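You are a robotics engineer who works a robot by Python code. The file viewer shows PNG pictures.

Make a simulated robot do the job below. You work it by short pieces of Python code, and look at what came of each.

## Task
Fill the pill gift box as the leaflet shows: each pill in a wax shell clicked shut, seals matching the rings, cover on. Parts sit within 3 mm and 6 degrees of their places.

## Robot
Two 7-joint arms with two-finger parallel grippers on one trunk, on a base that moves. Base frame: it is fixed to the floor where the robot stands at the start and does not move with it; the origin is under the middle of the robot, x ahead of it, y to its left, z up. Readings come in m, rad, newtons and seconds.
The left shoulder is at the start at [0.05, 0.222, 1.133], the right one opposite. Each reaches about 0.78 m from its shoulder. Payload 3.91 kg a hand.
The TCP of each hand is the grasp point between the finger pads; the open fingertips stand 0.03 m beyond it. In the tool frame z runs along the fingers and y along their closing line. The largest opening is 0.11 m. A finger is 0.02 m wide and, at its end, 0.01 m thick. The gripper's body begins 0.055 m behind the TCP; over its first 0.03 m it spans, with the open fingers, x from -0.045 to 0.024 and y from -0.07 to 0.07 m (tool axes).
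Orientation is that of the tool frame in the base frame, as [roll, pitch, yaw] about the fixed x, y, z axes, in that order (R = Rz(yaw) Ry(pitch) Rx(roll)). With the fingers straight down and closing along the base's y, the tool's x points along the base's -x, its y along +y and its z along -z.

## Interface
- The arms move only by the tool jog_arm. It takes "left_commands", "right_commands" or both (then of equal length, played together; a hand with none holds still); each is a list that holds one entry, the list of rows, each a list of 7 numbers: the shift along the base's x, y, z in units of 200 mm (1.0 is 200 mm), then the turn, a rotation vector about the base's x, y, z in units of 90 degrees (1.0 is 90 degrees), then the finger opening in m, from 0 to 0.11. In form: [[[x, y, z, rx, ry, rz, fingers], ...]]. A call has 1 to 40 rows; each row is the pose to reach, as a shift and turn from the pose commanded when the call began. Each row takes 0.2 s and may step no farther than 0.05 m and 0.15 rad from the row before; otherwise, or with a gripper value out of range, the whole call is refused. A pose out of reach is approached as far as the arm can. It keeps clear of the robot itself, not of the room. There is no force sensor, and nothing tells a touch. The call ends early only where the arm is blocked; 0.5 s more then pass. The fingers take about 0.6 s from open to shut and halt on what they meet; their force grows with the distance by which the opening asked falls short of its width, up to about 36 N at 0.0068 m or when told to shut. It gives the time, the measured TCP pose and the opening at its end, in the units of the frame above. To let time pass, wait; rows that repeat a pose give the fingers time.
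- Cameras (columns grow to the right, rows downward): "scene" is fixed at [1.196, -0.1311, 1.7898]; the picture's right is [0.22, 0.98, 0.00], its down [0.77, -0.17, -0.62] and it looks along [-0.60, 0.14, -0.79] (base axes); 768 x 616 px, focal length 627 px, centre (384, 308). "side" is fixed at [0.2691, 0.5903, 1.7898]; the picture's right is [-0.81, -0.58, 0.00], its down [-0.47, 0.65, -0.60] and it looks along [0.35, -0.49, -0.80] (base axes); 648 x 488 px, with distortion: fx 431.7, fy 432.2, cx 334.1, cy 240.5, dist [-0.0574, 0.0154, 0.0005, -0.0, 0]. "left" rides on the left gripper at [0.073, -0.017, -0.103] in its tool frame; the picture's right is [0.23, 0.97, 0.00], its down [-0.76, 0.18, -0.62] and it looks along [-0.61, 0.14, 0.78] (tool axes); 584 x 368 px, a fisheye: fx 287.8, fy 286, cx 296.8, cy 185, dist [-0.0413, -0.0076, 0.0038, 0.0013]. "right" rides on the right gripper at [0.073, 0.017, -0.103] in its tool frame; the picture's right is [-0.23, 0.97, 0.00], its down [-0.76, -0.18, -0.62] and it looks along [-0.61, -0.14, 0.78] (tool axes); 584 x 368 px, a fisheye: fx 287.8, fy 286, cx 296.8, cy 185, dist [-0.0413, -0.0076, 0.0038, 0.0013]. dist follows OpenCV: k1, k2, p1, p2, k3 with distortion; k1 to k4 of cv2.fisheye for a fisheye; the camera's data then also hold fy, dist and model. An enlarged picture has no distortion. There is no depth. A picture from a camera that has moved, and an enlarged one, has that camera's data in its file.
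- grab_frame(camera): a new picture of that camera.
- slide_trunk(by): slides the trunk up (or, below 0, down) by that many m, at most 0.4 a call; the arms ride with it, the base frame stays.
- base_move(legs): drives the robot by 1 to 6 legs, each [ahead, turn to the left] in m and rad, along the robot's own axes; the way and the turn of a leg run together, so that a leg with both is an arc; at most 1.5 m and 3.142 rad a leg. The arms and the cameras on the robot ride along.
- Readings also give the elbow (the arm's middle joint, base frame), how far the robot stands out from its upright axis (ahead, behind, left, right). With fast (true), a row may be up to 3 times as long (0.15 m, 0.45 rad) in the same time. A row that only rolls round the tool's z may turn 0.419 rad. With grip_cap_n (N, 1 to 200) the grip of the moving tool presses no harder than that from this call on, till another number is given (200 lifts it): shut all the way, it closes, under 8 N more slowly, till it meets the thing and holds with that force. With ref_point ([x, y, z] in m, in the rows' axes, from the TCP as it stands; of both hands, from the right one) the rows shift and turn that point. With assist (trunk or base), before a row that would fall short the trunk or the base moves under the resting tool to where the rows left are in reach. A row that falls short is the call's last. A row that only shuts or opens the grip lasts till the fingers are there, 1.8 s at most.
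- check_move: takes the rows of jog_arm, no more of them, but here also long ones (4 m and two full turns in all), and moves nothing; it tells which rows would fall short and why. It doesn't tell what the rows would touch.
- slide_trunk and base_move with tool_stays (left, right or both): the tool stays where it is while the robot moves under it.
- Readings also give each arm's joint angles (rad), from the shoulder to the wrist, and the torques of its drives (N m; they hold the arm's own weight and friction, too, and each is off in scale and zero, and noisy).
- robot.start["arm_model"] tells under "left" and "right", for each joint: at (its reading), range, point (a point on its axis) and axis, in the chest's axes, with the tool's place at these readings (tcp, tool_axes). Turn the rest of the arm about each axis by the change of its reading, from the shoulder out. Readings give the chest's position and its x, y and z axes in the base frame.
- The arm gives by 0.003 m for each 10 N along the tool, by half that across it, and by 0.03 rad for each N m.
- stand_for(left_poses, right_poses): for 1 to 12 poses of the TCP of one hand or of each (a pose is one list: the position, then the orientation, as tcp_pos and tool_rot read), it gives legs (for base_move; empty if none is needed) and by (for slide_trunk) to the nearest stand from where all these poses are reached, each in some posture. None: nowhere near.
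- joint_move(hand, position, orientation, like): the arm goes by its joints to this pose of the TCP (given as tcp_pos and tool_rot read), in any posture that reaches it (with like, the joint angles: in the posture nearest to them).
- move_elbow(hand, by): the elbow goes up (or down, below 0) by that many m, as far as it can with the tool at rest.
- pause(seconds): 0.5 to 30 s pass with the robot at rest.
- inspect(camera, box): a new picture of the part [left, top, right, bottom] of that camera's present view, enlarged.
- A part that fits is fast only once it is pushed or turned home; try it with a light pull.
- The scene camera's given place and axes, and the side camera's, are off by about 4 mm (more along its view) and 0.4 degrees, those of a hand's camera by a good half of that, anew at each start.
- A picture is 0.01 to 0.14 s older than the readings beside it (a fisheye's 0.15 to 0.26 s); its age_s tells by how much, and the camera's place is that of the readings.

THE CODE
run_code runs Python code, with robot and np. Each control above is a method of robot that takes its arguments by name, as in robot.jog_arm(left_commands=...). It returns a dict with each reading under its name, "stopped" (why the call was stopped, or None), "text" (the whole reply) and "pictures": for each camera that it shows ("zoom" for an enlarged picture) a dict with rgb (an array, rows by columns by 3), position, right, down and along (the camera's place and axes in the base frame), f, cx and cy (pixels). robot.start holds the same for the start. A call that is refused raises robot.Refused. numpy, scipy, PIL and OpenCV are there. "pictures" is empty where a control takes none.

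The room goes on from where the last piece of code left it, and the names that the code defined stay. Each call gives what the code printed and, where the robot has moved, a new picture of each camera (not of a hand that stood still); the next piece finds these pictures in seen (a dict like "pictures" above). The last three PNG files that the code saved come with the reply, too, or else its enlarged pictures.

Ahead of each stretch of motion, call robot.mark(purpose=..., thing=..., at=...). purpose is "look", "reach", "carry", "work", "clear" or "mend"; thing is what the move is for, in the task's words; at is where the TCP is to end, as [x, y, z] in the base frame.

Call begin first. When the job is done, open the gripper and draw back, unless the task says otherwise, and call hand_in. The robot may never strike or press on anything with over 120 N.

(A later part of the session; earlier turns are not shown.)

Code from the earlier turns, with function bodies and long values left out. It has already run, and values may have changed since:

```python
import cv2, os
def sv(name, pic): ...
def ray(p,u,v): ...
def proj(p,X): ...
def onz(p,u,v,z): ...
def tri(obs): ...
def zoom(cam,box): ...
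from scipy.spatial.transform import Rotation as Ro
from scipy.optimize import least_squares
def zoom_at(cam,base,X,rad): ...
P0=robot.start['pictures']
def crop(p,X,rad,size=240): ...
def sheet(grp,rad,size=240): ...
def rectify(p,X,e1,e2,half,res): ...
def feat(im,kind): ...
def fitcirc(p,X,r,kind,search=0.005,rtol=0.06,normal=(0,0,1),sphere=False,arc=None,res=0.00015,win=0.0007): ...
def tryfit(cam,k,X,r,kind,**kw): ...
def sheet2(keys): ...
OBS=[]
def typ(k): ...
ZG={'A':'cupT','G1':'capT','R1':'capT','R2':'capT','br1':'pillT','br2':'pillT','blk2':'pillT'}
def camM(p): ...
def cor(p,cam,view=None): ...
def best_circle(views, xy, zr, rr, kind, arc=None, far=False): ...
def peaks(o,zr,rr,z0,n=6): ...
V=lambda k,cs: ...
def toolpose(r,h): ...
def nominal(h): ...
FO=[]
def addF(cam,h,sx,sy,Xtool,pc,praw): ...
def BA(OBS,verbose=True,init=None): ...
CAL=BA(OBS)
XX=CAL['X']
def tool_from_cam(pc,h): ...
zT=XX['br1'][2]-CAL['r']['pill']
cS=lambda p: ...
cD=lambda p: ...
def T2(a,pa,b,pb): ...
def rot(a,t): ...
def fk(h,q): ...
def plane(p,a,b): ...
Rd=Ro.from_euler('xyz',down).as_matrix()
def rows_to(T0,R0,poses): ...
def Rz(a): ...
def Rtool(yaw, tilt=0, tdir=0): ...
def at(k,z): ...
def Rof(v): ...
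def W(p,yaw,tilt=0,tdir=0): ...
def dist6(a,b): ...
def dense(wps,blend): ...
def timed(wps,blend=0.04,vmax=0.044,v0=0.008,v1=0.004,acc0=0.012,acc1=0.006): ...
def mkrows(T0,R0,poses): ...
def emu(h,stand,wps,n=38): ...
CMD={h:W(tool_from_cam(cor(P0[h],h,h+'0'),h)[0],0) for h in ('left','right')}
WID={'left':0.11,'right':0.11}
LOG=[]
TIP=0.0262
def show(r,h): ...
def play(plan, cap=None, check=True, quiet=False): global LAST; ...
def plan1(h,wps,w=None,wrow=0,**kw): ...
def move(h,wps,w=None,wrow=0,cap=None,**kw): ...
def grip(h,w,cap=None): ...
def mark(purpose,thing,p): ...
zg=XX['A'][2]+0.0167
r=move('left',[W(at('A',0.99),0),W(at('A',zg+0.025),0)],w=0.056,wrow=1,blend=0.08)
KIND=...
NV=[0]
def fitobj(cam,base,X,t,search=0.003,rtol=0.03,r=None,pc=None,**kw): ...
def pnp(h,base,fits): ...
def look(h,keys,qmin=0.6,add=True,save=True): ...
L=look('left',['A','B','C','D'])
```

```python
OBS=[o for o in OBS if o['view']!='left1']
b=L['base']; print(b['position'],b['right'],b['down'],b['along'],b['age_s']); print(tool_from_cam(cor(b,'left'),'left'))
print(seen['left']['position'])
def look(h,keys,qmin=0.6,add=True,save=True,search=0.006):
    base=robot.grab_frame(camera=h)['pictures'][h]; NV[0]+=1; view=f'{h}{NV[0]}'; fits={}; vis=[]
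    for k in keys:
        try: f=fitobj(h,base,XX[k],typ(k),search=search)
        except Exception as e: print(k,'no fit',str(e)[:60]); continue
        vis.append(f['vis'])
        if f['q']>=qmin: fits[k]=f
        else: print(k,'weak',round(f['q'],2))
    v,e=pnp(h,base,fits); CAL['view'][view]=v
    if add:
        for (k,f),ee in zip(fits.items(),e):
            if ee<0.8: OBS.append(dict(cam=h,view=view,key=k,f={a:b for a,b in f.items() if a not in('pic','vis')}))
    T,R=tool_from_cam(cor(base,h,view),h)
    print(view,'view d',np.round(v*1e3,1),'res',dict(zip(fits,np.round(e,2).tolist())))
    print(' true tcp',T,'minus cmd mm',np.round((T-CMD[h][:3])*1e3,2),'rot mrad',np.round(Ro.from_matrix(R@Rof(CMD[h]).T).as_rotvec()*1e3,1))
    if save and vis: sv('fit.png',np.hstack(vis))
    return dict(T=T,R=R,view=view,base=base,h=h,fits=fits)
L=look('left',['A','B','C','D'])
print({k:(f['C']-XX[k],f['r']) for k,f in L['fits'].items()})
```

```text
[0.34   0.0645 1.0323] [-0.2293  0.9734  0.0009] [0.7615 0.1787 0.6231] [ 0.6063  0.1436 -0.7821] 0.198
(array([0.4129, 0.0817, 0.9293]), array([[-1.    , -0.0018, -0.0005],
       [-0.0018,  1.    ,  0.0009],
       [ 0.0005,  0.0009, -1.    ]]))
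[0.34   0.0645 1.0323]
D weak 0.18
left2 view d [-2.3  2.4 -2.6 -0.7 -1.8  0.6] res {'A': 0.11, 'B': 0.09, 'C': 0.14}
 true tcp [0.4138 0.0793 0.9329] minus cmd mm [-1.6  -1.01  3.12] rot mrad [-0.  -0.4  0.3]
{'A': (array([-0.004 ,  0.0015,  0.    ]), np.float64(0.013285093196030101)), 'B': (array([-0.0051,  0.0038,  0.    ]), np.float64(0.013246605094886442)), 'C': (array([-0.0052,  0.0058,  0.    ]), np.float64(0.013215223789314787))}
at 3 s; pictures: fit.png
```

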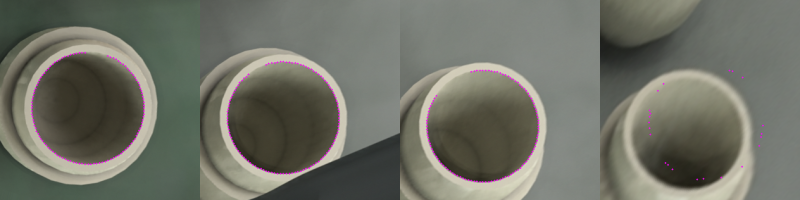

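```python
VP={}
EPOCH={'left':'L0','right':'R0'}
def addview(view,h,base,r,cmd):
    t,Mn=nominal(h); M=camM(base); Rg=M@Mn.T; U,_,Vt=np.linalg.svd(Rg);Rg=U@Vt; Tg=np.array(base['position'])-Rg@t
    T,R=toolpose(r,h)
    VP[view]=dict(M=M,c=-Mn.T@t,dT=T-Tg,dR=Ro.from_matrix(R@Rg.T).as_rotvec(),cT=cmd[:3]-Tg,cR=Ro.from_matrix(Rof(cmd)@Rg.T).as_rotvec(),ep=EPOCH[h])
for h in ('left','right'): addview(h+'0',h,P0[h],robot.start,W(tool_from_cam(cor(P0[h],h,h+'0'),h)[0],0))
addview('left2','left',L['base'],LAST,CMD['left'])
def vprior(view,v,off=None):
    p=VP[view]; dT=p['M']@(v[:3]+np.cross(v[3:],p['c'])); dR=p['M']@v[3:]
    out=[v[:3]/0.0011,v[3:]/0.0012,(dT-p['dT'])/0.001,(dR-p['dR'])/0.0012,(dR-p['cR'])/0.003]
    if off is not None: out.append((dT-p['cT']-off)/0.0008)
    return np.concatenate(out)
def BA(OBS,verbose=True):
    keys=sorted({o['key'] for o in OBS}); views=sorted({o['view'] for o in OBS if o['cam'] in('left','right')}); eps=sorted({VP[v]['ep'] for v in views})
    cams=['scene','side','left','right']; types=['cup','cap','pill','ring']
    x0=np.concatenate([np.concatenate([CAL['cam'][c] for c in cams]),np.concatenate([CAL['view'][v] for v in views]),np.concatenate([XX[k] for k in keys]),[CAL['r'][t] for t in types],CAL['fg'],np.zeros(3*len(eps))])
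    iv=24; ik=iv+6*len(views); ir=ik+3*len(keys)
    pre=[]
    for o in OBS:
        f=o['f'];M=camM(f['p']);c=M.T@(f['C']-f['p']['position']);L=np.linalg.norm(c)
        pre.append((cams.index(o['cam']),views.index(o['view']) if o['view'] in views else -1,keys.index(o['key']),types.index(typ(o['key'])) if typ(o['key']) in types else -1,M,np.array(f['p']['position']),c/L,f['r']/L,o.get('w',1.0)))
    ci,vi,ki,ti=[np.array([p[j] for p in pre]) for j in range(4)]
    Ms,Ps,Ds,As,Ws=[np.array([p[j] for p in pre]) for j in range(4,9)]
    NOM={h:nominal(h) for h in ('left','right')}
    ZI=[[i for i,k in enumerate(keys) if ZG.get(k)==g] for g in set(ZG.values())]
    def res(x):
        cc=x[:24].reshape(4,6); vv=np.vstack([x[iv:ik].reshape(-1,6),np.zeros((1,6))]); K=x[ik:ir].reshape(-1,3); rr=np.append(x[ir:ir+4],0); fg=x[ir+4:ir+7]; of=x[ir+7:].reshape(-1,3)
        d=cc[ci]+vv[vi]
        pc=np.einsum('nji,nj->ni',Ms,K[ki]-Ps)-d[:,:3]
        pc=Ro.from_rotvec(-d[:,3:]).apply(pc)
        L=np.linalg.norm(pc,axis=1)
        e=(pc-Ds*L[:,None])/0.00012*Ws[:,None]
        er=np.where(ti>=0,(As*L-rr[ti])/0.00008,0)*Ws
        out=[e.ravel(),er,(cc[:2,:3]/0.004).ravel(),(cc[:2,3:]/0.005).ravel(),(cc[2:,:3]/0.002).ravel(),(cc[2:,3:]/0.003).ravel(),of.ravel()/0.003]
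        for i,v in enumerate(views): out.append(vprior(v,vv[i],of[eps.index(VP[v]['ep'])]))
        for I in ZI:
            if len(I)>1: out.append((K[I,2]-K[I,2].mean())/0.0001)
        out.append((fg-[0.0095,0.0555,0.026])/[0.0005,0.0004,0.0015])
        for o in FO:
            t,M=NOM[o['h']]; c=M.T@(fg*[o['sx'],o['sy'],1]-t)
            if o['cam']!=o['h']:
                v=vv[views.index(o['view'])]; c=o['M'].T@(o['hP']+o['hM']@(c+np.cross(v[3:],c)+v[:3])-o['P'])
            d=cc[cams.index(o['cam'])]; c=c-d[:3]; c=c-np.cross(d[3:],c)
            out.append((c-o['d']*np.linalg.norm(c))/0.0002)
        return np.concatenate(out)
    so=least_squares(res,x0,x_scale=0.001,loss='soft_l1',f_scale=2.5,max_nfev=25); x=so.x
    cov=np.linalg.inv(so.jac.T@so.jac); sd=np.sqrt(np.diag(cov))
    R=dict(cam={c:x[6*i:6*i+6] for i,c in enumerate(cams)},view={v:x[iv+6*i:iv+6*i+6] for i,v in enumerate(views)},X={k:x[ik+3*i:ik+3*i+3] for i,k in enumerate(keys)},r=dict(zip(types,x[ir:])),sd={k:sd[ik+3*i:ik+3*i+3] for i,k in enumerate(keys)},camsd={c:sd[6*i:6*i+6] for i,c in enumerate(cams)},fg=x[ir+4:ir+7],off=dict(zip(eps,x[ir+7:].reshape(-1,3))))
    e=np.linalg.norm(so.fun[:3*len(OBS)].reshape(-1,3),axis=1)*0.12
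    if verbose:
        print('rms mm',round(np.sqrt(np.mean(e**2)),3),'worst',[(OBS[i]['view'],OBS[i]['key'],round(float(e[i]),2)) for i in np.argsort(-e)[:4]])
        print('finger',R['fg'],sd[ir+4:ir+7],'off',R['off'])
        for c in cams: print(c,np.round(R['cam'][c]*1e3,1),np.round(R['camsd'][c]*1e3,1))
        for k in ('A','g2','br2'): print(k,R['X'][k],np.round(R['sd'][k]*1e3,1))
        print({k:round(float(v),5) for k,v in R['r'].items()})
    return R
def rebundle():
    global CAL,zT,TIP
    CAL=BA(OBS); XX.update(CAL['X']); zT=CAL['X']['br1'][2]-CAL['r']['pill']; TIP=CAL['fg'][2]; print('zT',zT)
def where(L):
    T,R=tool_from_cam(cor(L['base'],L['h'],L['view']),L['h']); h=L['h']
    print(' true tcp',T,'minus cmd mm',np.round((T-CMD[h][:3])*1e3,2),'rot mrad',np.round(Ro.from_matrix(R@Rof(CMD[h]).T).as_rotvec()*1e3,1)); L['T'],L['R']=T,R; return T,R
import time; t0=time.time(); rebundle(); print(time.time()-t0); where(L)
```

```text
rms mm 0.042 worst [('side0', 'E', 0.1), ('left2', 'C', 0.09), ('scene0', 'G2', 0.09), ('side0', 'G2', 0.09)]
finger [0.0096 0.0558 0.0267] [0.0001 0.0001 0.001 ] off {'L0': array([-0.0011,  0.0005,  0.0007]), 'R0': array([-0.0003, -0.0001, -0.0007])}
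scene [-1.4 -1.7 -5.1 -3.9 -2.6  4. ] [1.2 1.5 2.1 1.1 0.9 0.9]
side [-0.7 -1.5 -7.   4.2 -1.  -3.3] [1.2 1.  1.8 0.6 1.  1. ]
left [ 0.2  0.6  0.4 -1.  -0.3  0.3] [0.2 0.7 0.8 1.2 1.1 1. ]
right [-0.6  0.4  2.1 -0.4  1.   3.2] [0.2 0.7 0.8 1.4 1.1 1. ]
A [0.4152 0.0814 0.8861] [0.5 0.5 1.2]
g2 [0.5888 0.4053 0.8884] [0.8 0.9 1.3]
br2 [ 0.8049 -0.3927  0.874 ] [1.1 1.  1.3]
{'cup': 0.01367, 'cap': 0.01769, 'pill': 0.0114, 'ring': 0.0272}
zT 0.8625647019227319
1.9833667278289795
 true tcp [0.4137 0.0804 0.9315] minus cmd mm [-1.71  0.03  1.66] rot mrad [-0.1  0.5  1.4]
at 3 s; pictures: none, as the robot has not moved
```

```python
OFF={'left':L['T']-CMD['left'][:3],'right':np.zeros(3)}
def cupgrasp(k): return XX[k]+[0,0,TIP-0.0095]
g=cupgrasp('A')
mark('reach','wax shell cup',g)
move('left',[W(g-OFF['left'],0)])
r=grip('left',0.0,cap=12)
def held(h,t,Xt,save='held.png',**kw):
    # fit a held part; Xt: expected place in the tool frame
    base=robot.grab_frame(camera=h)['pictures'][h]; bc=cor(base,h); T,R=tool_from_cam(bc,h)
    f=fitobj(h,base,T+R@np.array(Xt),t,**kw)
    c=camM(base).T@(f['C']-base['position']); c*=CAL['r'][t]/f['r']
    X=R.T@(bc['position']+camM(bc)@c-T)
    print('held in tool frame mm',np.round(X*1e3,2),'q',round(f['q'],2),'rms',round(f['rms']*1e3,3))
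    if save: sv(save,np.hstack([f['pic']['rgb'],cv2.resize(f['vis'],(584,584))]))
    return X
Xh=held('left','cup',[0,0,TIP-0.0095],rtol=0.04)
```

```text
t=3.8 stop=None left tcp [0.4163 0.0837 0.9021] err mm [-0.6  2.4  0.5] rot mrad [-0.6  1.   0.6] w 0.0563 elbow [0.3209, 0.3456, 1.1562] q [1.681, 0.496, -1.841, 1.808, 1.614, -1.337, 1.295]
t=5.6 stop=None left tcp [0.4163 0.0838 0.9019] err mm [-0.6  2.5  0.3] rot mrad [-0.6  1.   0.6] w 0.0393 elbow [0.3209, 0.3456, 1.1562] q [1.679, 0.496, -1.841, 1.808, 1.614, -1.337, 1.295]
held in tool frame mm [ 0.58 -0.01 13.97] q 0.96 rms 0.047
at 6 s; pictures: scene, left, side, held.png
```

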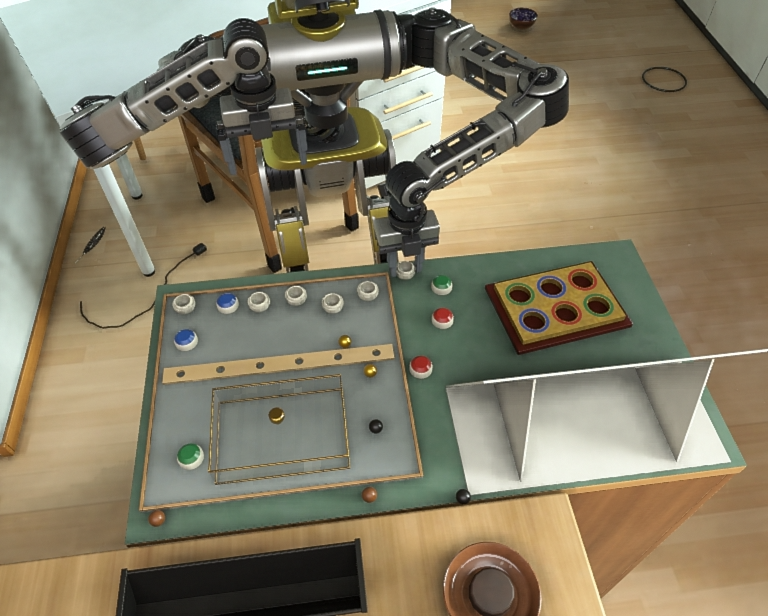

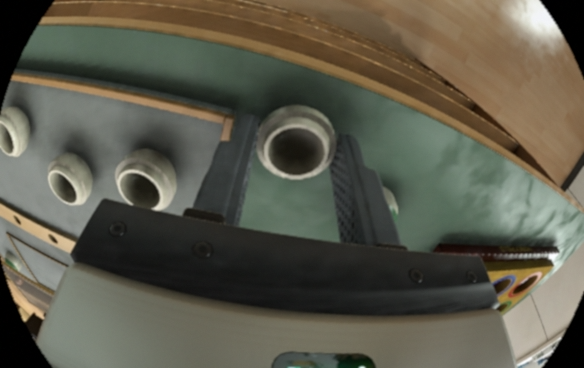

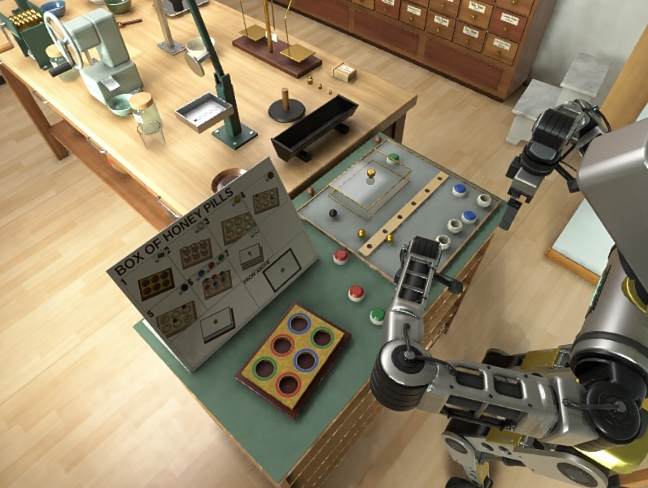

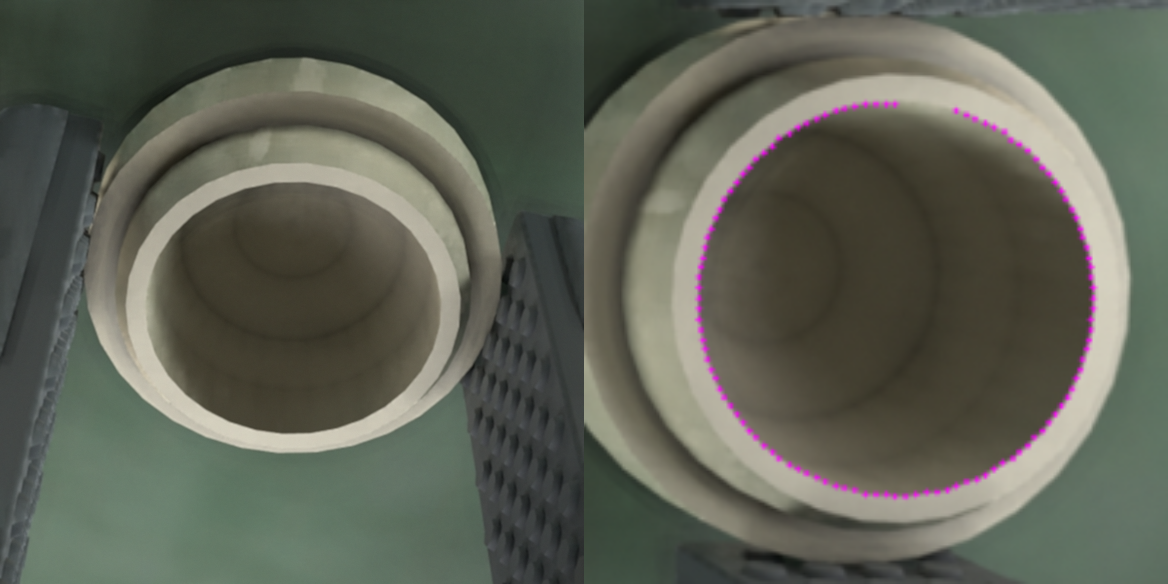

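```python
def pnp(h,base,fits,view):
    dc=CAL['cam'][h]
    def res(v):
        d=dc+v; out=[]
        for k,f in fits.items():
            M=camM(f['p']);c=M.T@(f['C']-f['p']['position']);L=np.linalg.norm(c)
            pc=Ro.from_rotvec(-d[3:]).apply(M.T@(XX[k]-f['p']['position'])-d[:3]);Lp=np.linalg.norm(pc)
            out+=[(pc-c/L*Lp)/0.00015,[(f['r']/L*Lp-CAL['r'][typ(k)])/0.0001]]
        return np.concatenate(out+[vprior(view,v)])
    so=least_squares(res,np.zeros(6),x_scale=0.001,loss='soft_l1',f_scale=2.5)
    E=so.fun[:4*len(fits)].reshape(-1,4)
    return so.x,np.linalg.norm(E[:,:3],axis=1)*0.15,E[:,3]*0.1
def look(h,keys,qmin=0.6,add=True,save=True,search=0.006,rtol=0.04):
    base=robot.grab_frame(camera=h)['pictures'][h]; NV[0]+=1; view=f'{h}{NV[0]}'; fits={}; vis=[]
    addview(view,h,base,LAST,CMD[h])
    for k in keys:
        try: f=fitobj(h,base,XX[k],typ(k),search=search,rtol=rtol)
        except Exception as e: print(k,'no fit',str(e)[:60]); continue
        vis.append(f['vis'])
        if f['q']>=qmin: fits[k]=f
        else: print(k,'weak',round(f['q'],2))
    v,e,er=pnp(h,base,fits,view); CAL['view'][view]=v
    if add:
        for (k,f),ee in zip(fits.items(),e):
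            if ee<0.8: OBS.append(dict(cam=h,view=view,key=k,f={a:b for a,b in f.items() if a not in('pic','vis')}))
    print(view,'view d',np.round(v*1e3,1),'res',{k:(round(float(a),2),round(float(b),2)) for k,a,b in zip(fits,e,er)})
    if save and vis: sv('fit.png',np.hstack(vis))
    L=dict(view=view,base=base,h=h,fits=fits); where(L); return L
L=look('left',['B','C','D'],add=False)
print('rim in world',L['T']+L['R']@Xh,XX['A'])
for cam in ('scene','side'):
    f=fitobj(cam,P0[cam],XX['A'],'cup'); print(cam,f['q'],onz(cor(f['pic'],cam),*proj(f['pic'],f['C'])[0],XX['A'][2]))
    if cam=='scene': sv('a.png',f['pic'])
print({k:v for k,v in L['fits']['B']['pic'].items() if k!='rgb'})
```

```text
left3 view d [ 0.5 -0.5 -0.7  0.6  0.  -0.3] res {'B': (0.06, 0.01), 'C': (0.03, -0.03), 'D': (0.05, -0.16)}
 true tcp [0.4158 0.0832 0.9006] minus cmd mm [-1.18  1.88 -1.07] rot mrad [-0.1  0.5  0.3]
rim in world [0.4152 0.0832 0.8866] [0.4152 0.0814 0.8861]
scene 0.8916666666666667 [0.4151 0.0832 0.8861]
side 0.21666666666666667 [0.417  0.0804 0.8861]
{'position': array([0.3437, 0.0659, 1.0034]), 'right': array([-0.2275,  0.9738,  0.0002]), 'down': array([0.7614, 0.1778, 0.6234]), 'along': array([ 0.607 ,  0.1419, -0.7819]), 'f': 1234.6, 'cx': 1096.4, 'cy': 259.3, 'age_s': 0.187}
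at 6 s; pictures: fit.png, a.png
```

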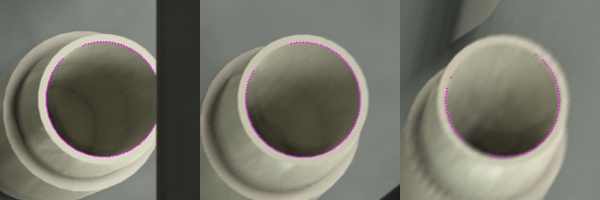

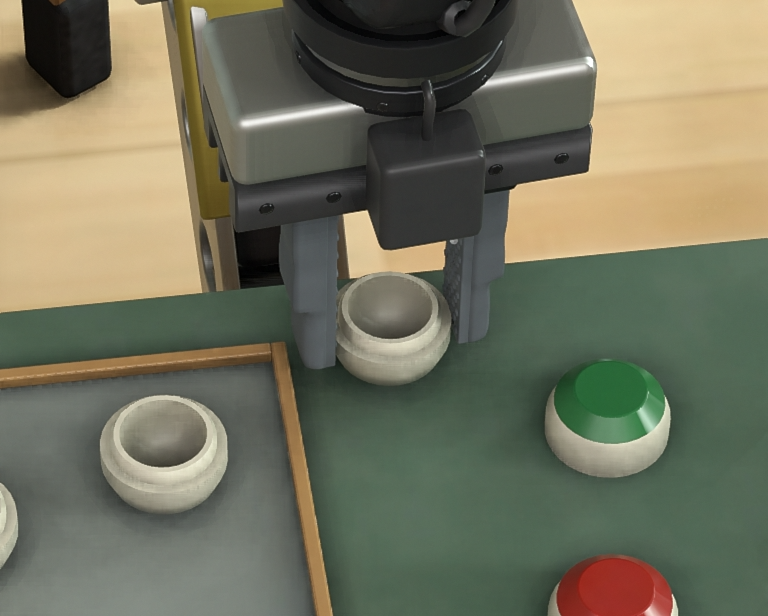

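```python
OFF['left']=np.array([-0.0012,0.001,0.0])
CUPH=0.0234; DEPTH=0.012
def tcp_for(Xw,Xt,yaw,tilt=0,tdir=0): return np.array(Xw)-Rof(W([0,0,0],yaw,tilt,tdir))@np.array(Xt)
hov=tcp_for(XX['g2']+[0,0,CUPH+0.006],Xh,0)
mark('carry','wax shell cup',tcp_for(XX['g2']+[0,0,CUPH-DEPTH],Xh,0))
c=CMD['left']; o=OFF['left']
r=move('left',[W([c[0],c[1],0.96],0),W(np.r_[(hov-o)[:2],0.965],0),W(hov-o,0)],blend=[(0.035,0.08),(0.08,0.025)])
print(robot.grab_frame(camera='left')['text'])
```

```text
t=8.8 stop=None left tcp [0.5915 0.4026 0.9302] err mm [ 1.  -1.7 -1.5] rot mrad [-0.6  1.   0.6] w 0.0393 elbow [0.3062, 0.3805, 1.1404] q [1.614, 0.618, -1.775, 0.613, 1.738, -1.499, -0.016]
taken
at 9 s; pictures: scene, left, side
```

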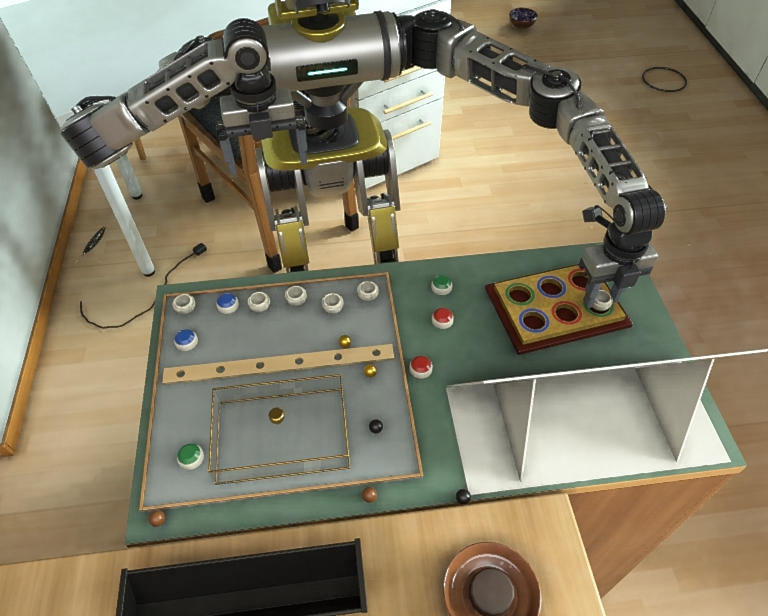

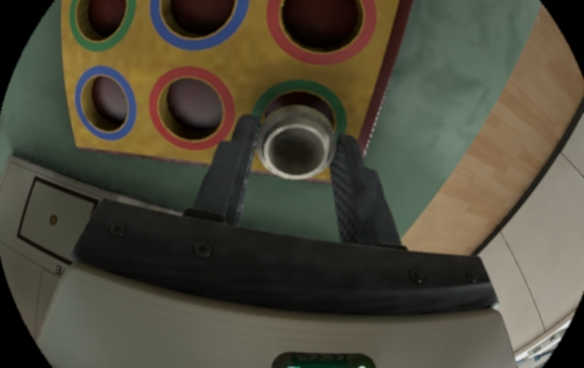

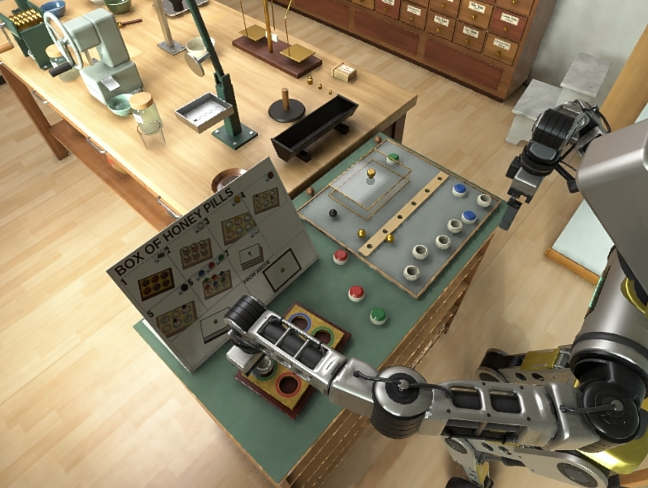

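```python
L=look('left',['g2','r2','b2','r1','b1'],qmin=0.3)
Xh=held('left','cup',Xh,save=None)
Xw=L['T']+L['R']@Xh
print('cup rim minus ring mm',np.round((Xw-XX['g2'])*1e3,2))
f=fitobj('scene',P0['scene'],Xw,'cup'); print(f['q'],(onz(cor(f['pic'],'scene'),*proj(f['pic'],f['C'])[0],Xw[2])-Xw)*1e3); sv('a.png',f['pic'])
```

```text
left4 view d [ 1.1 -0.3 -0.3  0.8  0.2 -0.3] res {'g2': (0.1, 0.03), 'r2': (0.08, 0.1), 'b2': (0.12, -0.02), 'r1': (0.14, 0.13), 'b1': (0.05, 0.09)}
 true tcp [0.5903 0.404  0.9312] minus cmd mm [-0.21 -0.24 -0.49] rot mrad [-0.7 -0.   0.4]
held in tool frame mm [ 0.43 -0.03 14.2 ] q 0.94 rms 0.041
cup rim minus ring mm [ 1.14 -1.27 28.68]
0.7166666666666667 [ 1.4935 -1.0574  0.    ]
at 9 s; pictures: fit.png, a.png
```

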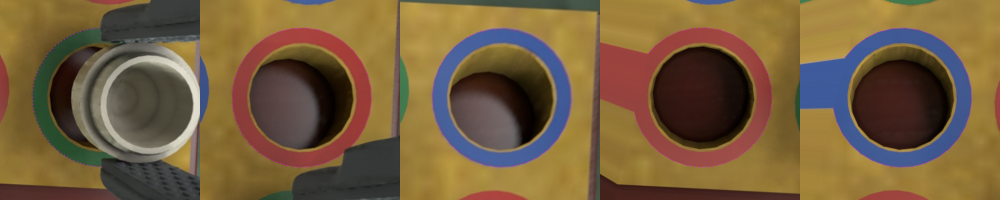

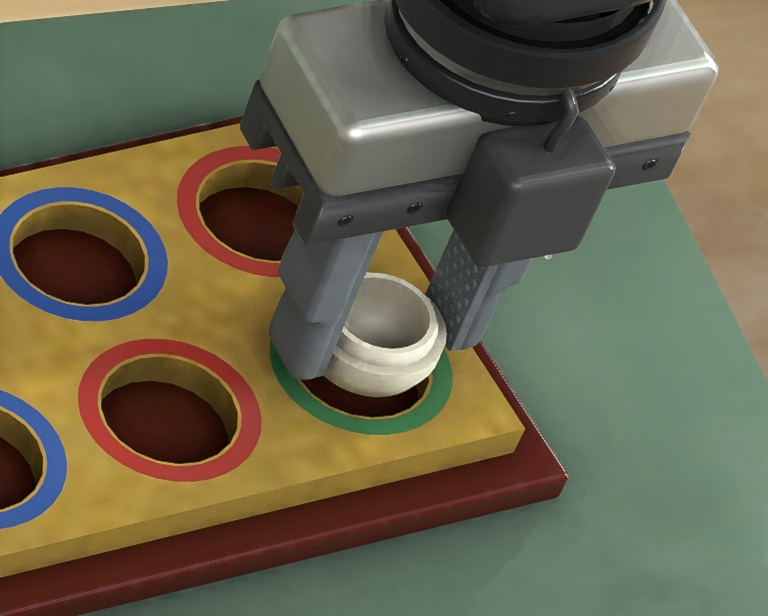

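```python
OBS=[o for o in OBS if o['view'] not in ('left2','left4')]
def settle():
    global LAST; LAST=robot.pause(seconds=0.5); return LAST
settle(); show(LAST,'left')
L=look('left',['g2','r2','b2','r1','b1'],qmin=0.3,save=False)
rebundle(); where(L)
Xh=held('left','cup',Xh,save=None)
Xw=L['T']+L['R']@Xh
print('cup rim minus ring mm',np.round((Xw-XX['g2'])*1e3,2))
def scenecheck(Xw,t,cam='scene',**kw):
    f=fitobj(cam,P0[cam],Xw,t,**kw); X=onz(cor(f['pic'],cam),*proj(f['pic'],f['C'])[0],Xw[2]); print(cam,'q',round(f['q'],2),'minus expected mm',np.round((X-Xw)*1e3,2)); return f
f=scenecheck(Xw,'cup')
```

```text
t=9.3 stop=None left tcp [0.5912 0.4028 0.9303] err mm [ 0.7 -1.5 -1.4] rot mrad [-0.6  1.   0.6] w 0.0393 elbow [0.3062, 0.3805, 1.1404] q [1.616, 0.62, -1.775, 0.616, 1.738, -1.499, -0.014]
left5 view d [ 0.6 -0.7  1.1  0.8  0.  -0. ] res {'g2': (0.1, 0.03), 'r2': (0.08, 0.11), 'b2': (0.07, -0.01), 'r1': (0.09, 0.15), 'b1': (0.04, 0.1)}
 true tcp [0.5907 0.4038 0.9299] minus cmd mm [ 0.16 -0.46 -1.88] rot mrad [-0.5 -0.1  0.7]
rms mm 0.04 worst [('side0', 'E', 0.09), ('scene0', 'G2', 0.09), ('side0', 'G2', 0.09), ('left5', 'r2', 0.07)]
finger [0.0096 0.0557 0.0265] [0.0001 0.0001 0.001 ] off {'L0': array([-0.0001, -0.0006, -0.0003]), 'R0': array([-0.0001, -0.0001, -0.0001])}
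scene [-1.9 -2.4 -3.8 -3.9 -2.5  4.2] [1.1 1.4 1.5 1.  0.9 0.8]
side [-0.1 -2.4 -5.6  4.3 -0.9 -3.1] [1.1 1.  1.3 0.6 1.  0.9]
left [ 0.2  0.5  0.6 -1.6 -0.4 -0.2] [0.2 0.7 0.8 1.1 1.  1. ]
right [-0.6  0.4  2.3 -0.7  0.9  3.3] [0.2 0.7 0.8 1.4 1.  1. ]
A [0.4154 0.0809 0.8874] [0.5 0.5 1.2]
g2 [0.5887 0.404  0.8896] [0.6 0.6 1.2]
br2 [ 0.8042 -0.3923  0.8753] [0.9 0.9 1.2]
{'cup': 0.01364, 'cap': 0.01766, 'pill': 0.01138, 'ring': 0.02716}
zT 0.8639328539625789
 true tcp [0.5906 0.4026 0.9309] minus cmd mm [ 0.03 -1.64 -0.85] rot mrad [-0.6 -0.1  0.5]
held in tool frame mm [ 0.48 -0.02 13.96] q 0.94 rms 0.041
cup rim minus ring mm [ 1.43 -1.42 27.31]
scene q 0.72 minus expected mm [-0.03 -0.03 -0.  ]
at 9 s; pictures: scene, side, 274_zoom.png, 276_zoom.png, 277_zoom.png
```

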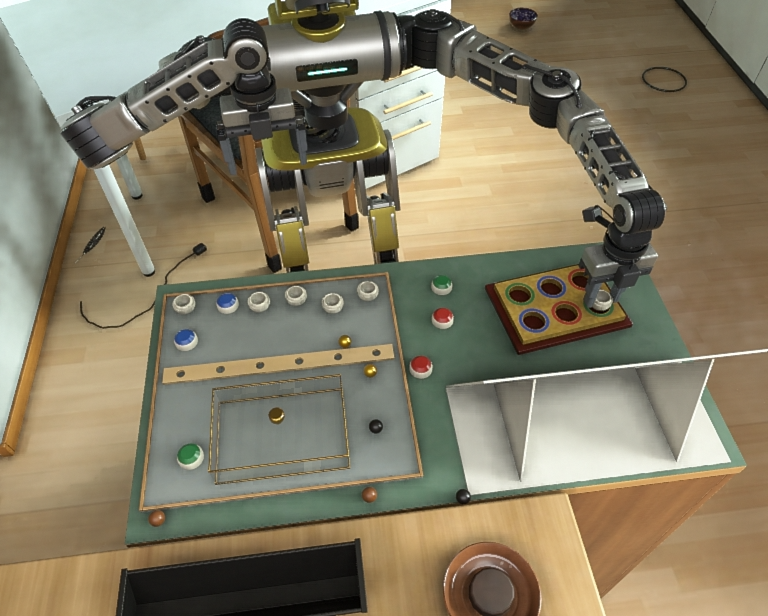

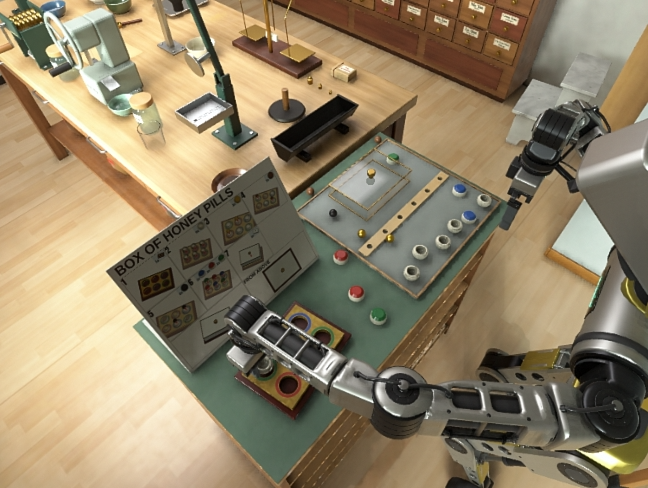

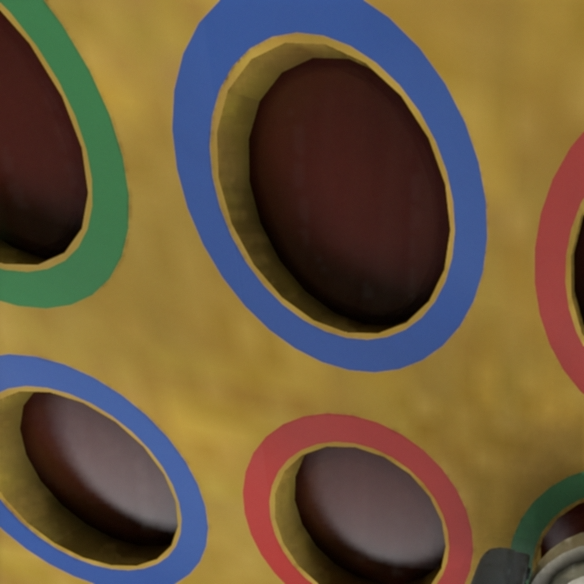

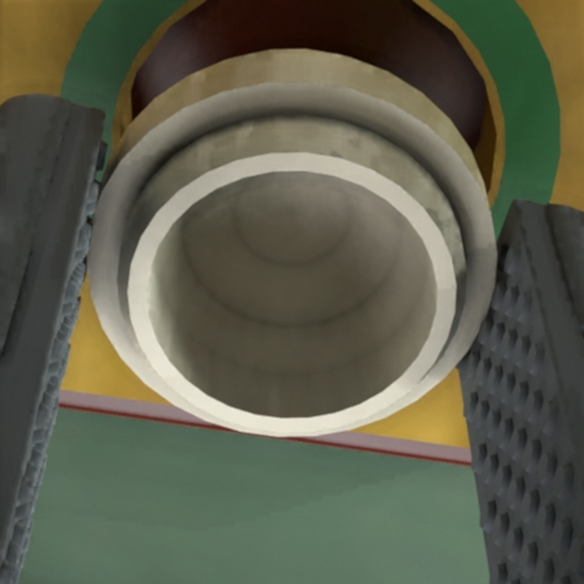

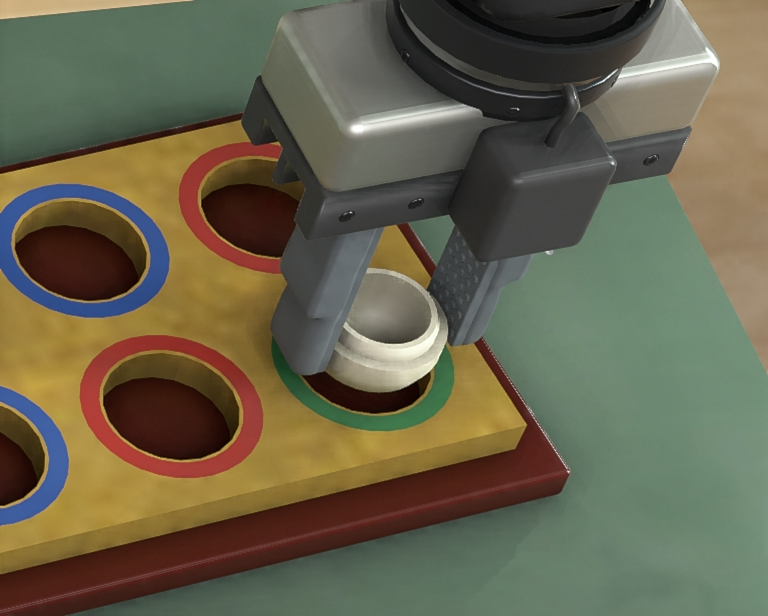

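```python
tgt=XX['g2']+[0,0,0.0138]
c=CMD['left'].copy(); d=tgt-Xw
c1=c.copy();c1[:3]+=[d[0],d[1],d[2]*0.4]; c2=c.copy(); c2[:3]+=d
move('left',[c1,c2],v0=0.004,v1=0.002,acc0=0.003,acc1=0.002,blend=0.003)
f=scenecheck(tgt,'cup'); sv('a.png',f['pic'])
```

```text
t=10.4 stop=None left tcp [0.5885 0.4054 0.9189] err mm [-0.6 -0.3  0.7] rot mrad [-0.6  1.   2.6] w 0.0393 elbow [0.3016, 0.3811, 1.1326] q [1.593, 0.634, -1.77, 0.632, 1.731, -1.477, -0.01]
scene q 0.72 minus expected mm [-1.8  1.4  0. ]
at 10 s; pictures: scene, left, side, a.png
```

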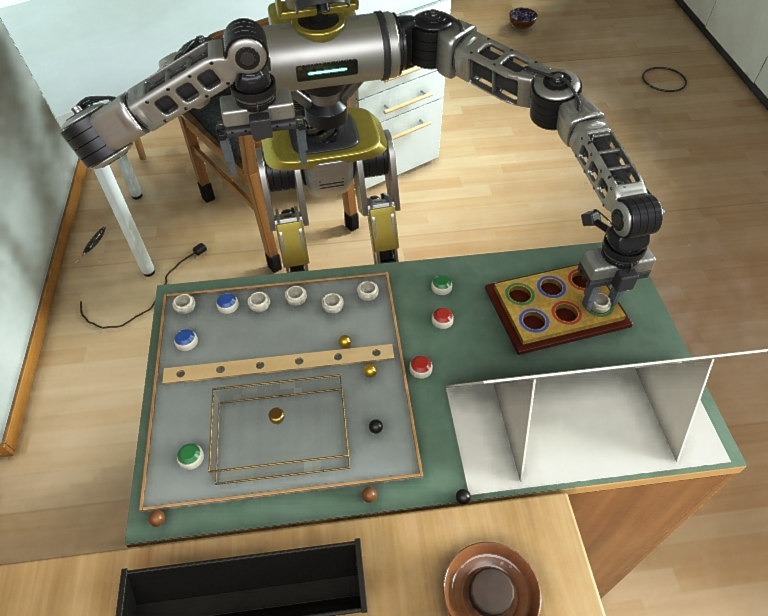

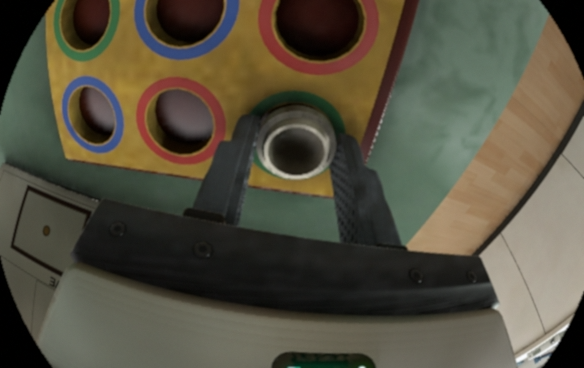

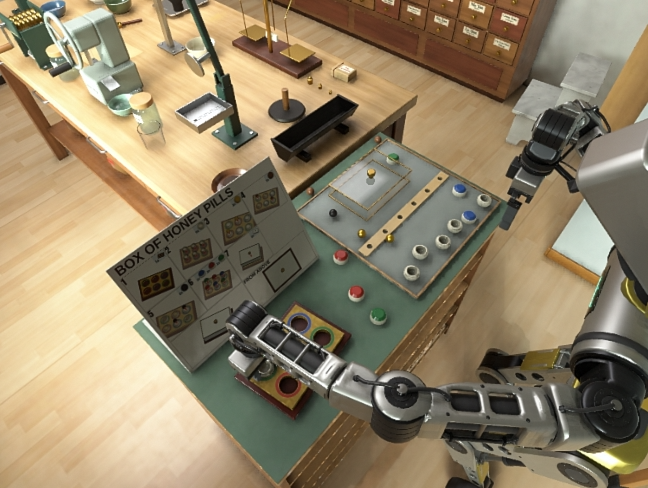

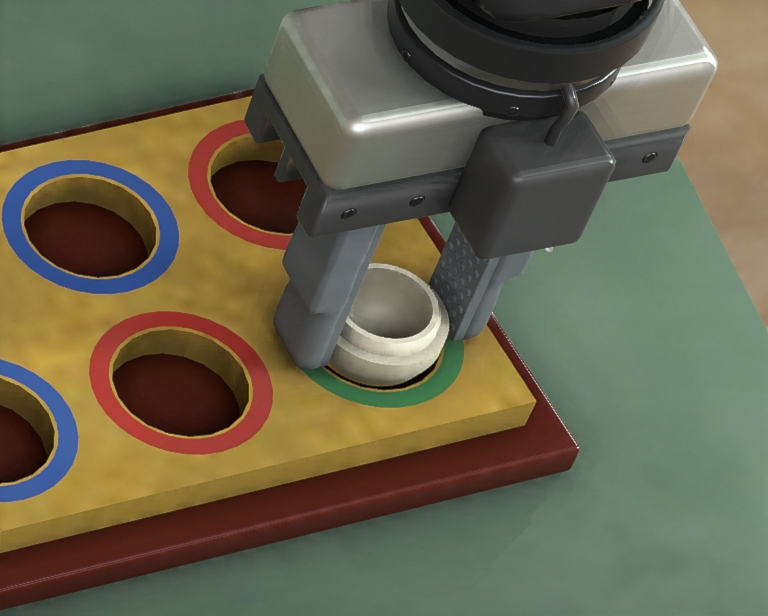

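```python
def sv_blank(): sv('n.png',np.zeros((8,8,3)))
settle(); show(LAST,'left')
L=look('left',['g2','r2','b2','r1','b1'],qmin=0.3,save=False,add=False)
Xh=held('left','cup',Xh,save='a.png')
Xw=L['T']+L['R']@Xh
print('cup rim minus ring mm',np.round((Xw-XX['g2'])*1e3,2))
f=scenecheck(Xw,'cup')
for k in ('g1','b2'): scenecheck(XX[k],'ring')
for l in LOG: print(l['clock'],l['left_joint torques'],l['chest position'],l['robot x, y, heading'])
```

```text
t=10.9 stop=None left tcp [0.5884 0.4058 0.9185] err mm [-0.7  0.1  0.3] rot mrad [-0.6  1.   0.6] w 0.0393 elbow [0.2993, 0.3843, 1.1321] q [1.592, 0.634, -1.77, 0.632, 1.731, -1.475, -0.01]
left6 view d [-1.  -0.2  0.4  0.2 -0.4 -1.3] res {'g2': (0.04, 0.01), 'r2': (0.06, 0.07), 'b2': (0.09, -0.25), 'r1': (0.05, 0.14), 'b1': (0.03, 0.08)}
 true tcp [0.588  0.4051 0.9183] minus cmd mm [-1.1  -0.62  0.02] rot mrad [-0.3  0.5  0.3]
held in tool frame mm [ 0.48  0.   13.93] q 0.94 rms 0.041
cup rim minus ring mm [-1.14  1.05 14.7 ]
scene q 0.72 minus expected mm [ 0.15 -0.12  0.  ]
scene q 1.0 minus expected mm [-0.08 -0.08  0.  ]
scene q 1.0 minus expected mm [-0.05 -0.08 -0.  ]
2.8 [13.6, 0.51, 5.73, 0.28, -0.13, 0.15, -0.07] [-0.0005, 0.0, 1.1338] [0.0007, 0.0012, -0.0]
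3.8 [13.8, 0.38, 5.77, 0.51, -0.14, 0.07, -0.03] [-0.0005, -0.0001, 1.1338] [0.0007, 0.0012, -0.0]
5.6 [13.96, -0.06, 5.91, 0.32, 0.0, 0.09, 0.0] [-0.0005, -0.0001, 1.1338] [0.0007, 0.0012, -0.0]
8.8 [17.01, 0.0, 3.43, -0.6, -0.22, 0.15, 0.02] [-0.0001, -0.0001, 1.131] [0.0007, 0.0012, -0.0]
10.4 [16.48, 0.19, 3.55, -0.34, -0.15, 0.13, -0.08] [-0.0002, -0.0001, 1.131] [0.0007, 0.0012, -0.0]
at 11 s; pictures: scene, side, a.png
```

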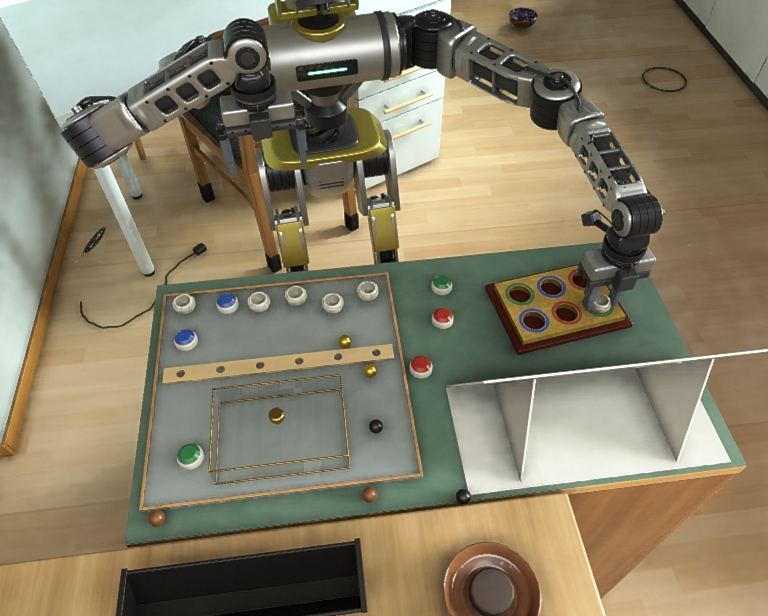

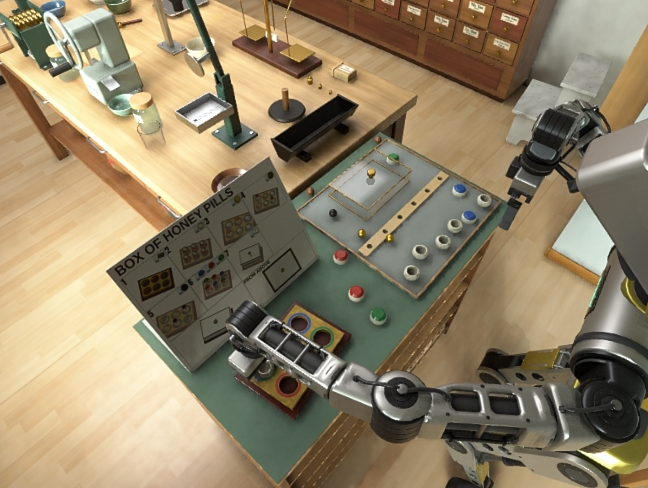

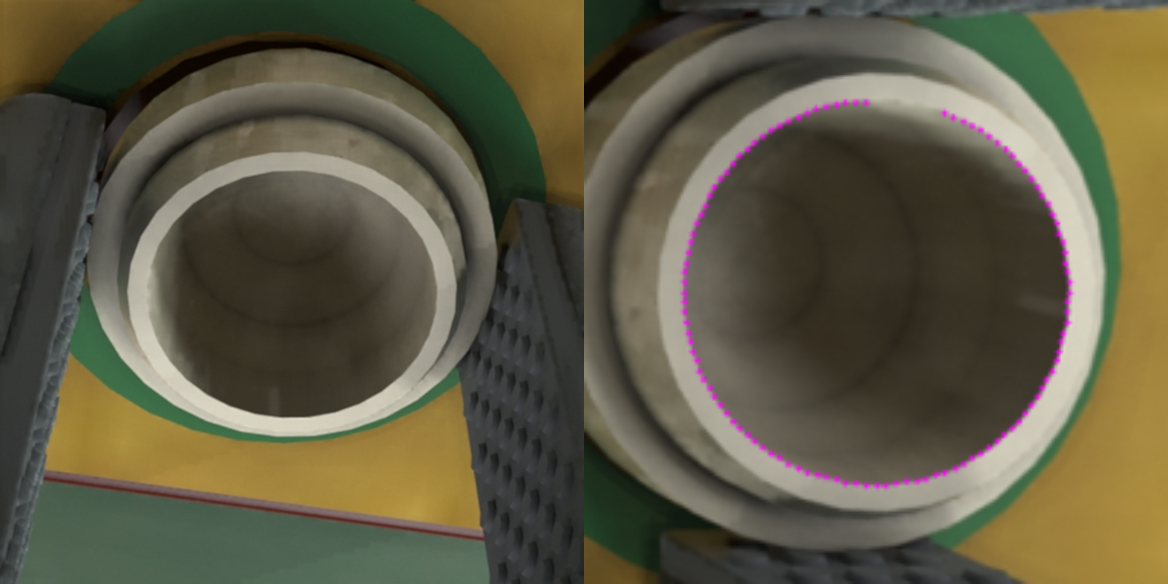

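```python
c=CMD['left'].copy(); c[:3]+=[0.0008,-0.0008,-0.0014]
play({'left':(np.array([c]),[0.0])})
mark('clear','wax shell cup',c[:3]+[0,0,0.04])
grip('left',0.053)
OFF['left']=np.array([-0.001,0.0012,0.0])
g=cupgrasp('B'); o=OFF['left']
mark('reach','wax shell cup',g)
move('left',[W([c[0],c[1],0.965],0),W([g[0]-o[0],g[1]-o[1],0.96],0),W(g-o,0)],blend=[(0.025,0.08),(0.08,0.025)])
def seated(hk,save=None,h=0.0114):
    X=XX[hk]+[0,0,h]; obs=[];ims=[]
    for cam in ('scene','side'):
        f=fitobj(cam,P0[cam],X,'cup',search=0.004); pc=cor(f['pic'],cam); uv=proj(f['pic'],f['C'])[0]
        ims.append(crop(pc,X,0.04,400))
        print(cam,round(f['q'],2),np.round((onz(pc,*uv,X[2])-X)*1e3,2),end=' ')
        if f['q']>0.5: obs.append((pc,*uv))
    if len(obs)==2: X=tri(obs)[0]; print('| rim minus ring mm',np.round((X-XX[hk])*1e3,2),end='')
    print()
    if save: sv(save,np.hstack(ims))
    return X
seated('g2','a.png')
```

```text
t=11.5 stop=None left tcp [0.5913 0.4032 0.9152] err mm [ 1.4 -1.7 -1.6] rot mrad [-0.6  1.   0.6] w 0.0393 elbow [0.305, 0.3816, 1.1306] q [1.587, 0.621, -1.768, 0.614, 1.733, -1.473, -0.016]
t=12.1 stop=None left tcp [0.5898 0.4046 0.9174] err mm [-0.1 -0.3  0.6] rot mrad [-0.6  1.   2.6] w 0.0535 elbow [0.305, 0.3816, 1.1306] q [1.587, 0.623, -1.768, 0.614, 1.733, -1.473, -0.016]
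t=15.7 stop=None left tcp [ 0.4562 -0.      0.9109] err mm [-0.5  1.5  0.5] rot mrad [-0.6  1.   2.6] w 0.0535 elbow [0.3444, 0.2613, 1.1566] q [1.667, 0.192, -1.808, 1.452, 1.693, -1.367, 1.237]
scene 0.98 [ 0.26 -0.48  0.  ] side 0.98 [ 0.62 -0.74  0.  ] | rim minus ring mm [ 0.5  -0.68 11.74]
at 16 s; pictures: scene, left, side, a.png
```

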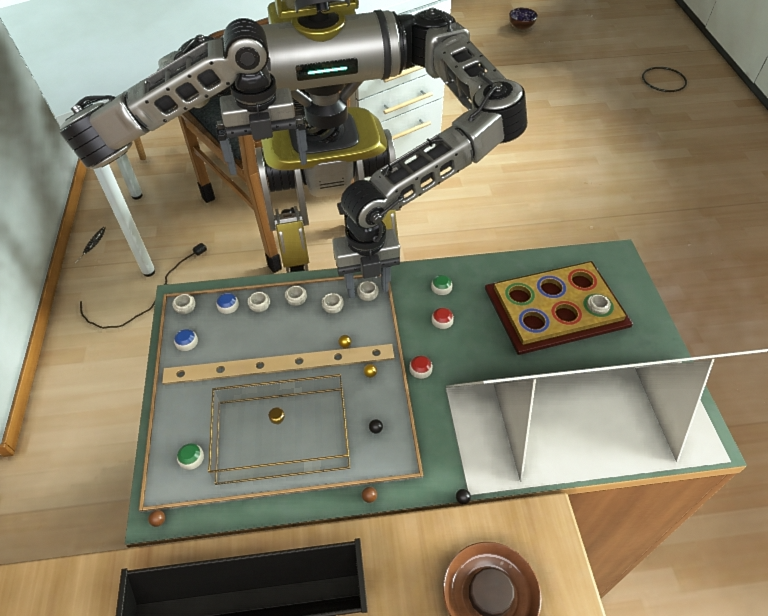

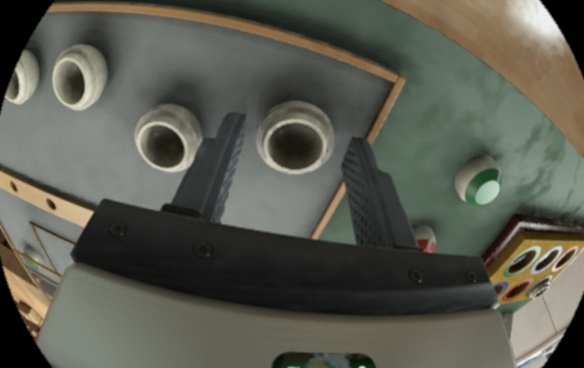

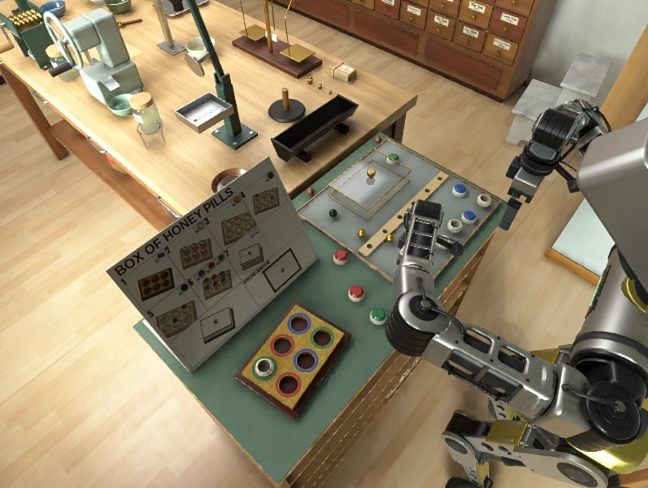

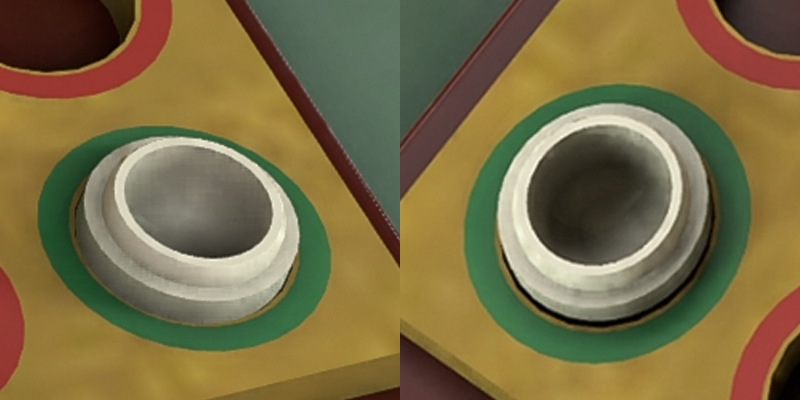

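```python
def fkw(r,h):
    T,R,P,A=fk(h,r[h+'_joint angles']); C=np.array(r['chest axes']).T
    return np.array(r['chest position'])+C@T,C@R,np.array(r['chest position'])+P@C.T
for l in LOG: print(l['clock'],fkw(l,'left')[0],l['left_tcp_pos'])
XX['A@']=XX['g2']+[0.0005,-0.0007,0.0117]
grip('left',0.0,cap=12)
Xh=held('left','cup',[0,0,TIP-0.0095],save=None,rtol=0.04)
assert abs(Xh[0])<0.004 and 0.012<Xh[2]<0.021
OFF['left']=np.array([-0.0004,-0.0005,-0.0003]);o=OFF['left']
hov=tcp_for(XX['r2']+[0,0,CUPH+0.004],Xh,0)
mark('carry','wax shell cup',tcp_for(XX['r2']+[0,0,CUPH-DEPTH],Xh,0))
c=CMD['left']
r=move('left',[W([c[0],c[1],0.965],0),W(np.r_[(hov-o)[:2],0.965],0),W(hov-o,0)],blend=[(0.035,0.08),(0.08,0.025)])
settle()
L=look('left',['r2','b2','g1','b1','r1'],qmin=0.3,save=False)
Xh=held('left','cup',Xh,save=None); Xw=L['T']+L['R']@Xh
print('cup rim minus ring mm',np.round((Xw-XX['r2'])*1e3,2),'fk',fkw(LAST,'left')[0]); sv_blank()
```

```text
2.8 [0.4133 0.0809 0.9305] [0.414, 0.0812, 0.9312]
3.8 [0.4157 0.0827 0.9025] [0.4163, 0.0837, 0.9021]
5.6 [0.4152 0.0827 0.9017] [0.4163, 0.0838, 0.9019]
8.8 [0.5906 0.4026 0.93  ] [0.5915, 0.4026, 0.9302]
10.4 [0.5879 0.4059 0.9185] [0.5885, 0.4054, 0.9189]
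11.5 [0.5903 0.4036 0.9165] [0.5913, 0.4032, 0.9152]
12.1 [0.5899 0.4048 0.9165] [0.5898, 0.4046, 0.9174]
15.7 [ 0.4573 -0.0009  0.9111] [0.4562, -0.0, 0.9109]
t=17.0 stop=None left tcp [0.4562 0.0002 0.911 ] err mm [-0.5  1.7  0.6] rot mrad [-0.6  1.   2.6] w 0.0393 elbow [0.3444, 0.2613, 1.1566] q [1.667, 0.194, -1.806, 1.452, 1.693, -1.367, 1.237]
held in tool frame mm [ 1.16 -0.07 17.35] q 0.95 rms 0.046
t=20.3 stop=None left tcp [0.5921 0.3411 0.9343] err mm [-1.4  0.3 -0.4] rot mrad [-0.6  1.   2.6] w 0.0391 elbow [0.3057, 0.374, 1.148] q [1.628, 0.599, -1.773, 0.791, 1.724, -1.485, 0.182]
left7 view d [-0.1 -0.2 -0.7  0.4  0.4 -0.7] res {'r2': (0.03, 0.12), 'b2': (0.14, 0.06), 'g1': (0.09, 0.0), 'b1': (0.07, 0.1), 'r1': (0.11, 0.13)}
 true tcp [0.5928 0.3406 0.9348] minus cmd mm [-0.7  -0.18  0.11] rot mrad [-0.6  0.5  1.5]
held in tool frame mm [ 1.25 -0.1  17.08] q 0.93 rms 0.051
cup rim minus ring mm [-0.4   0.28 28.07] fk [0.5929 0.3413 0.9339]
at 21 s; pictures: scene, left, side, n.png
```

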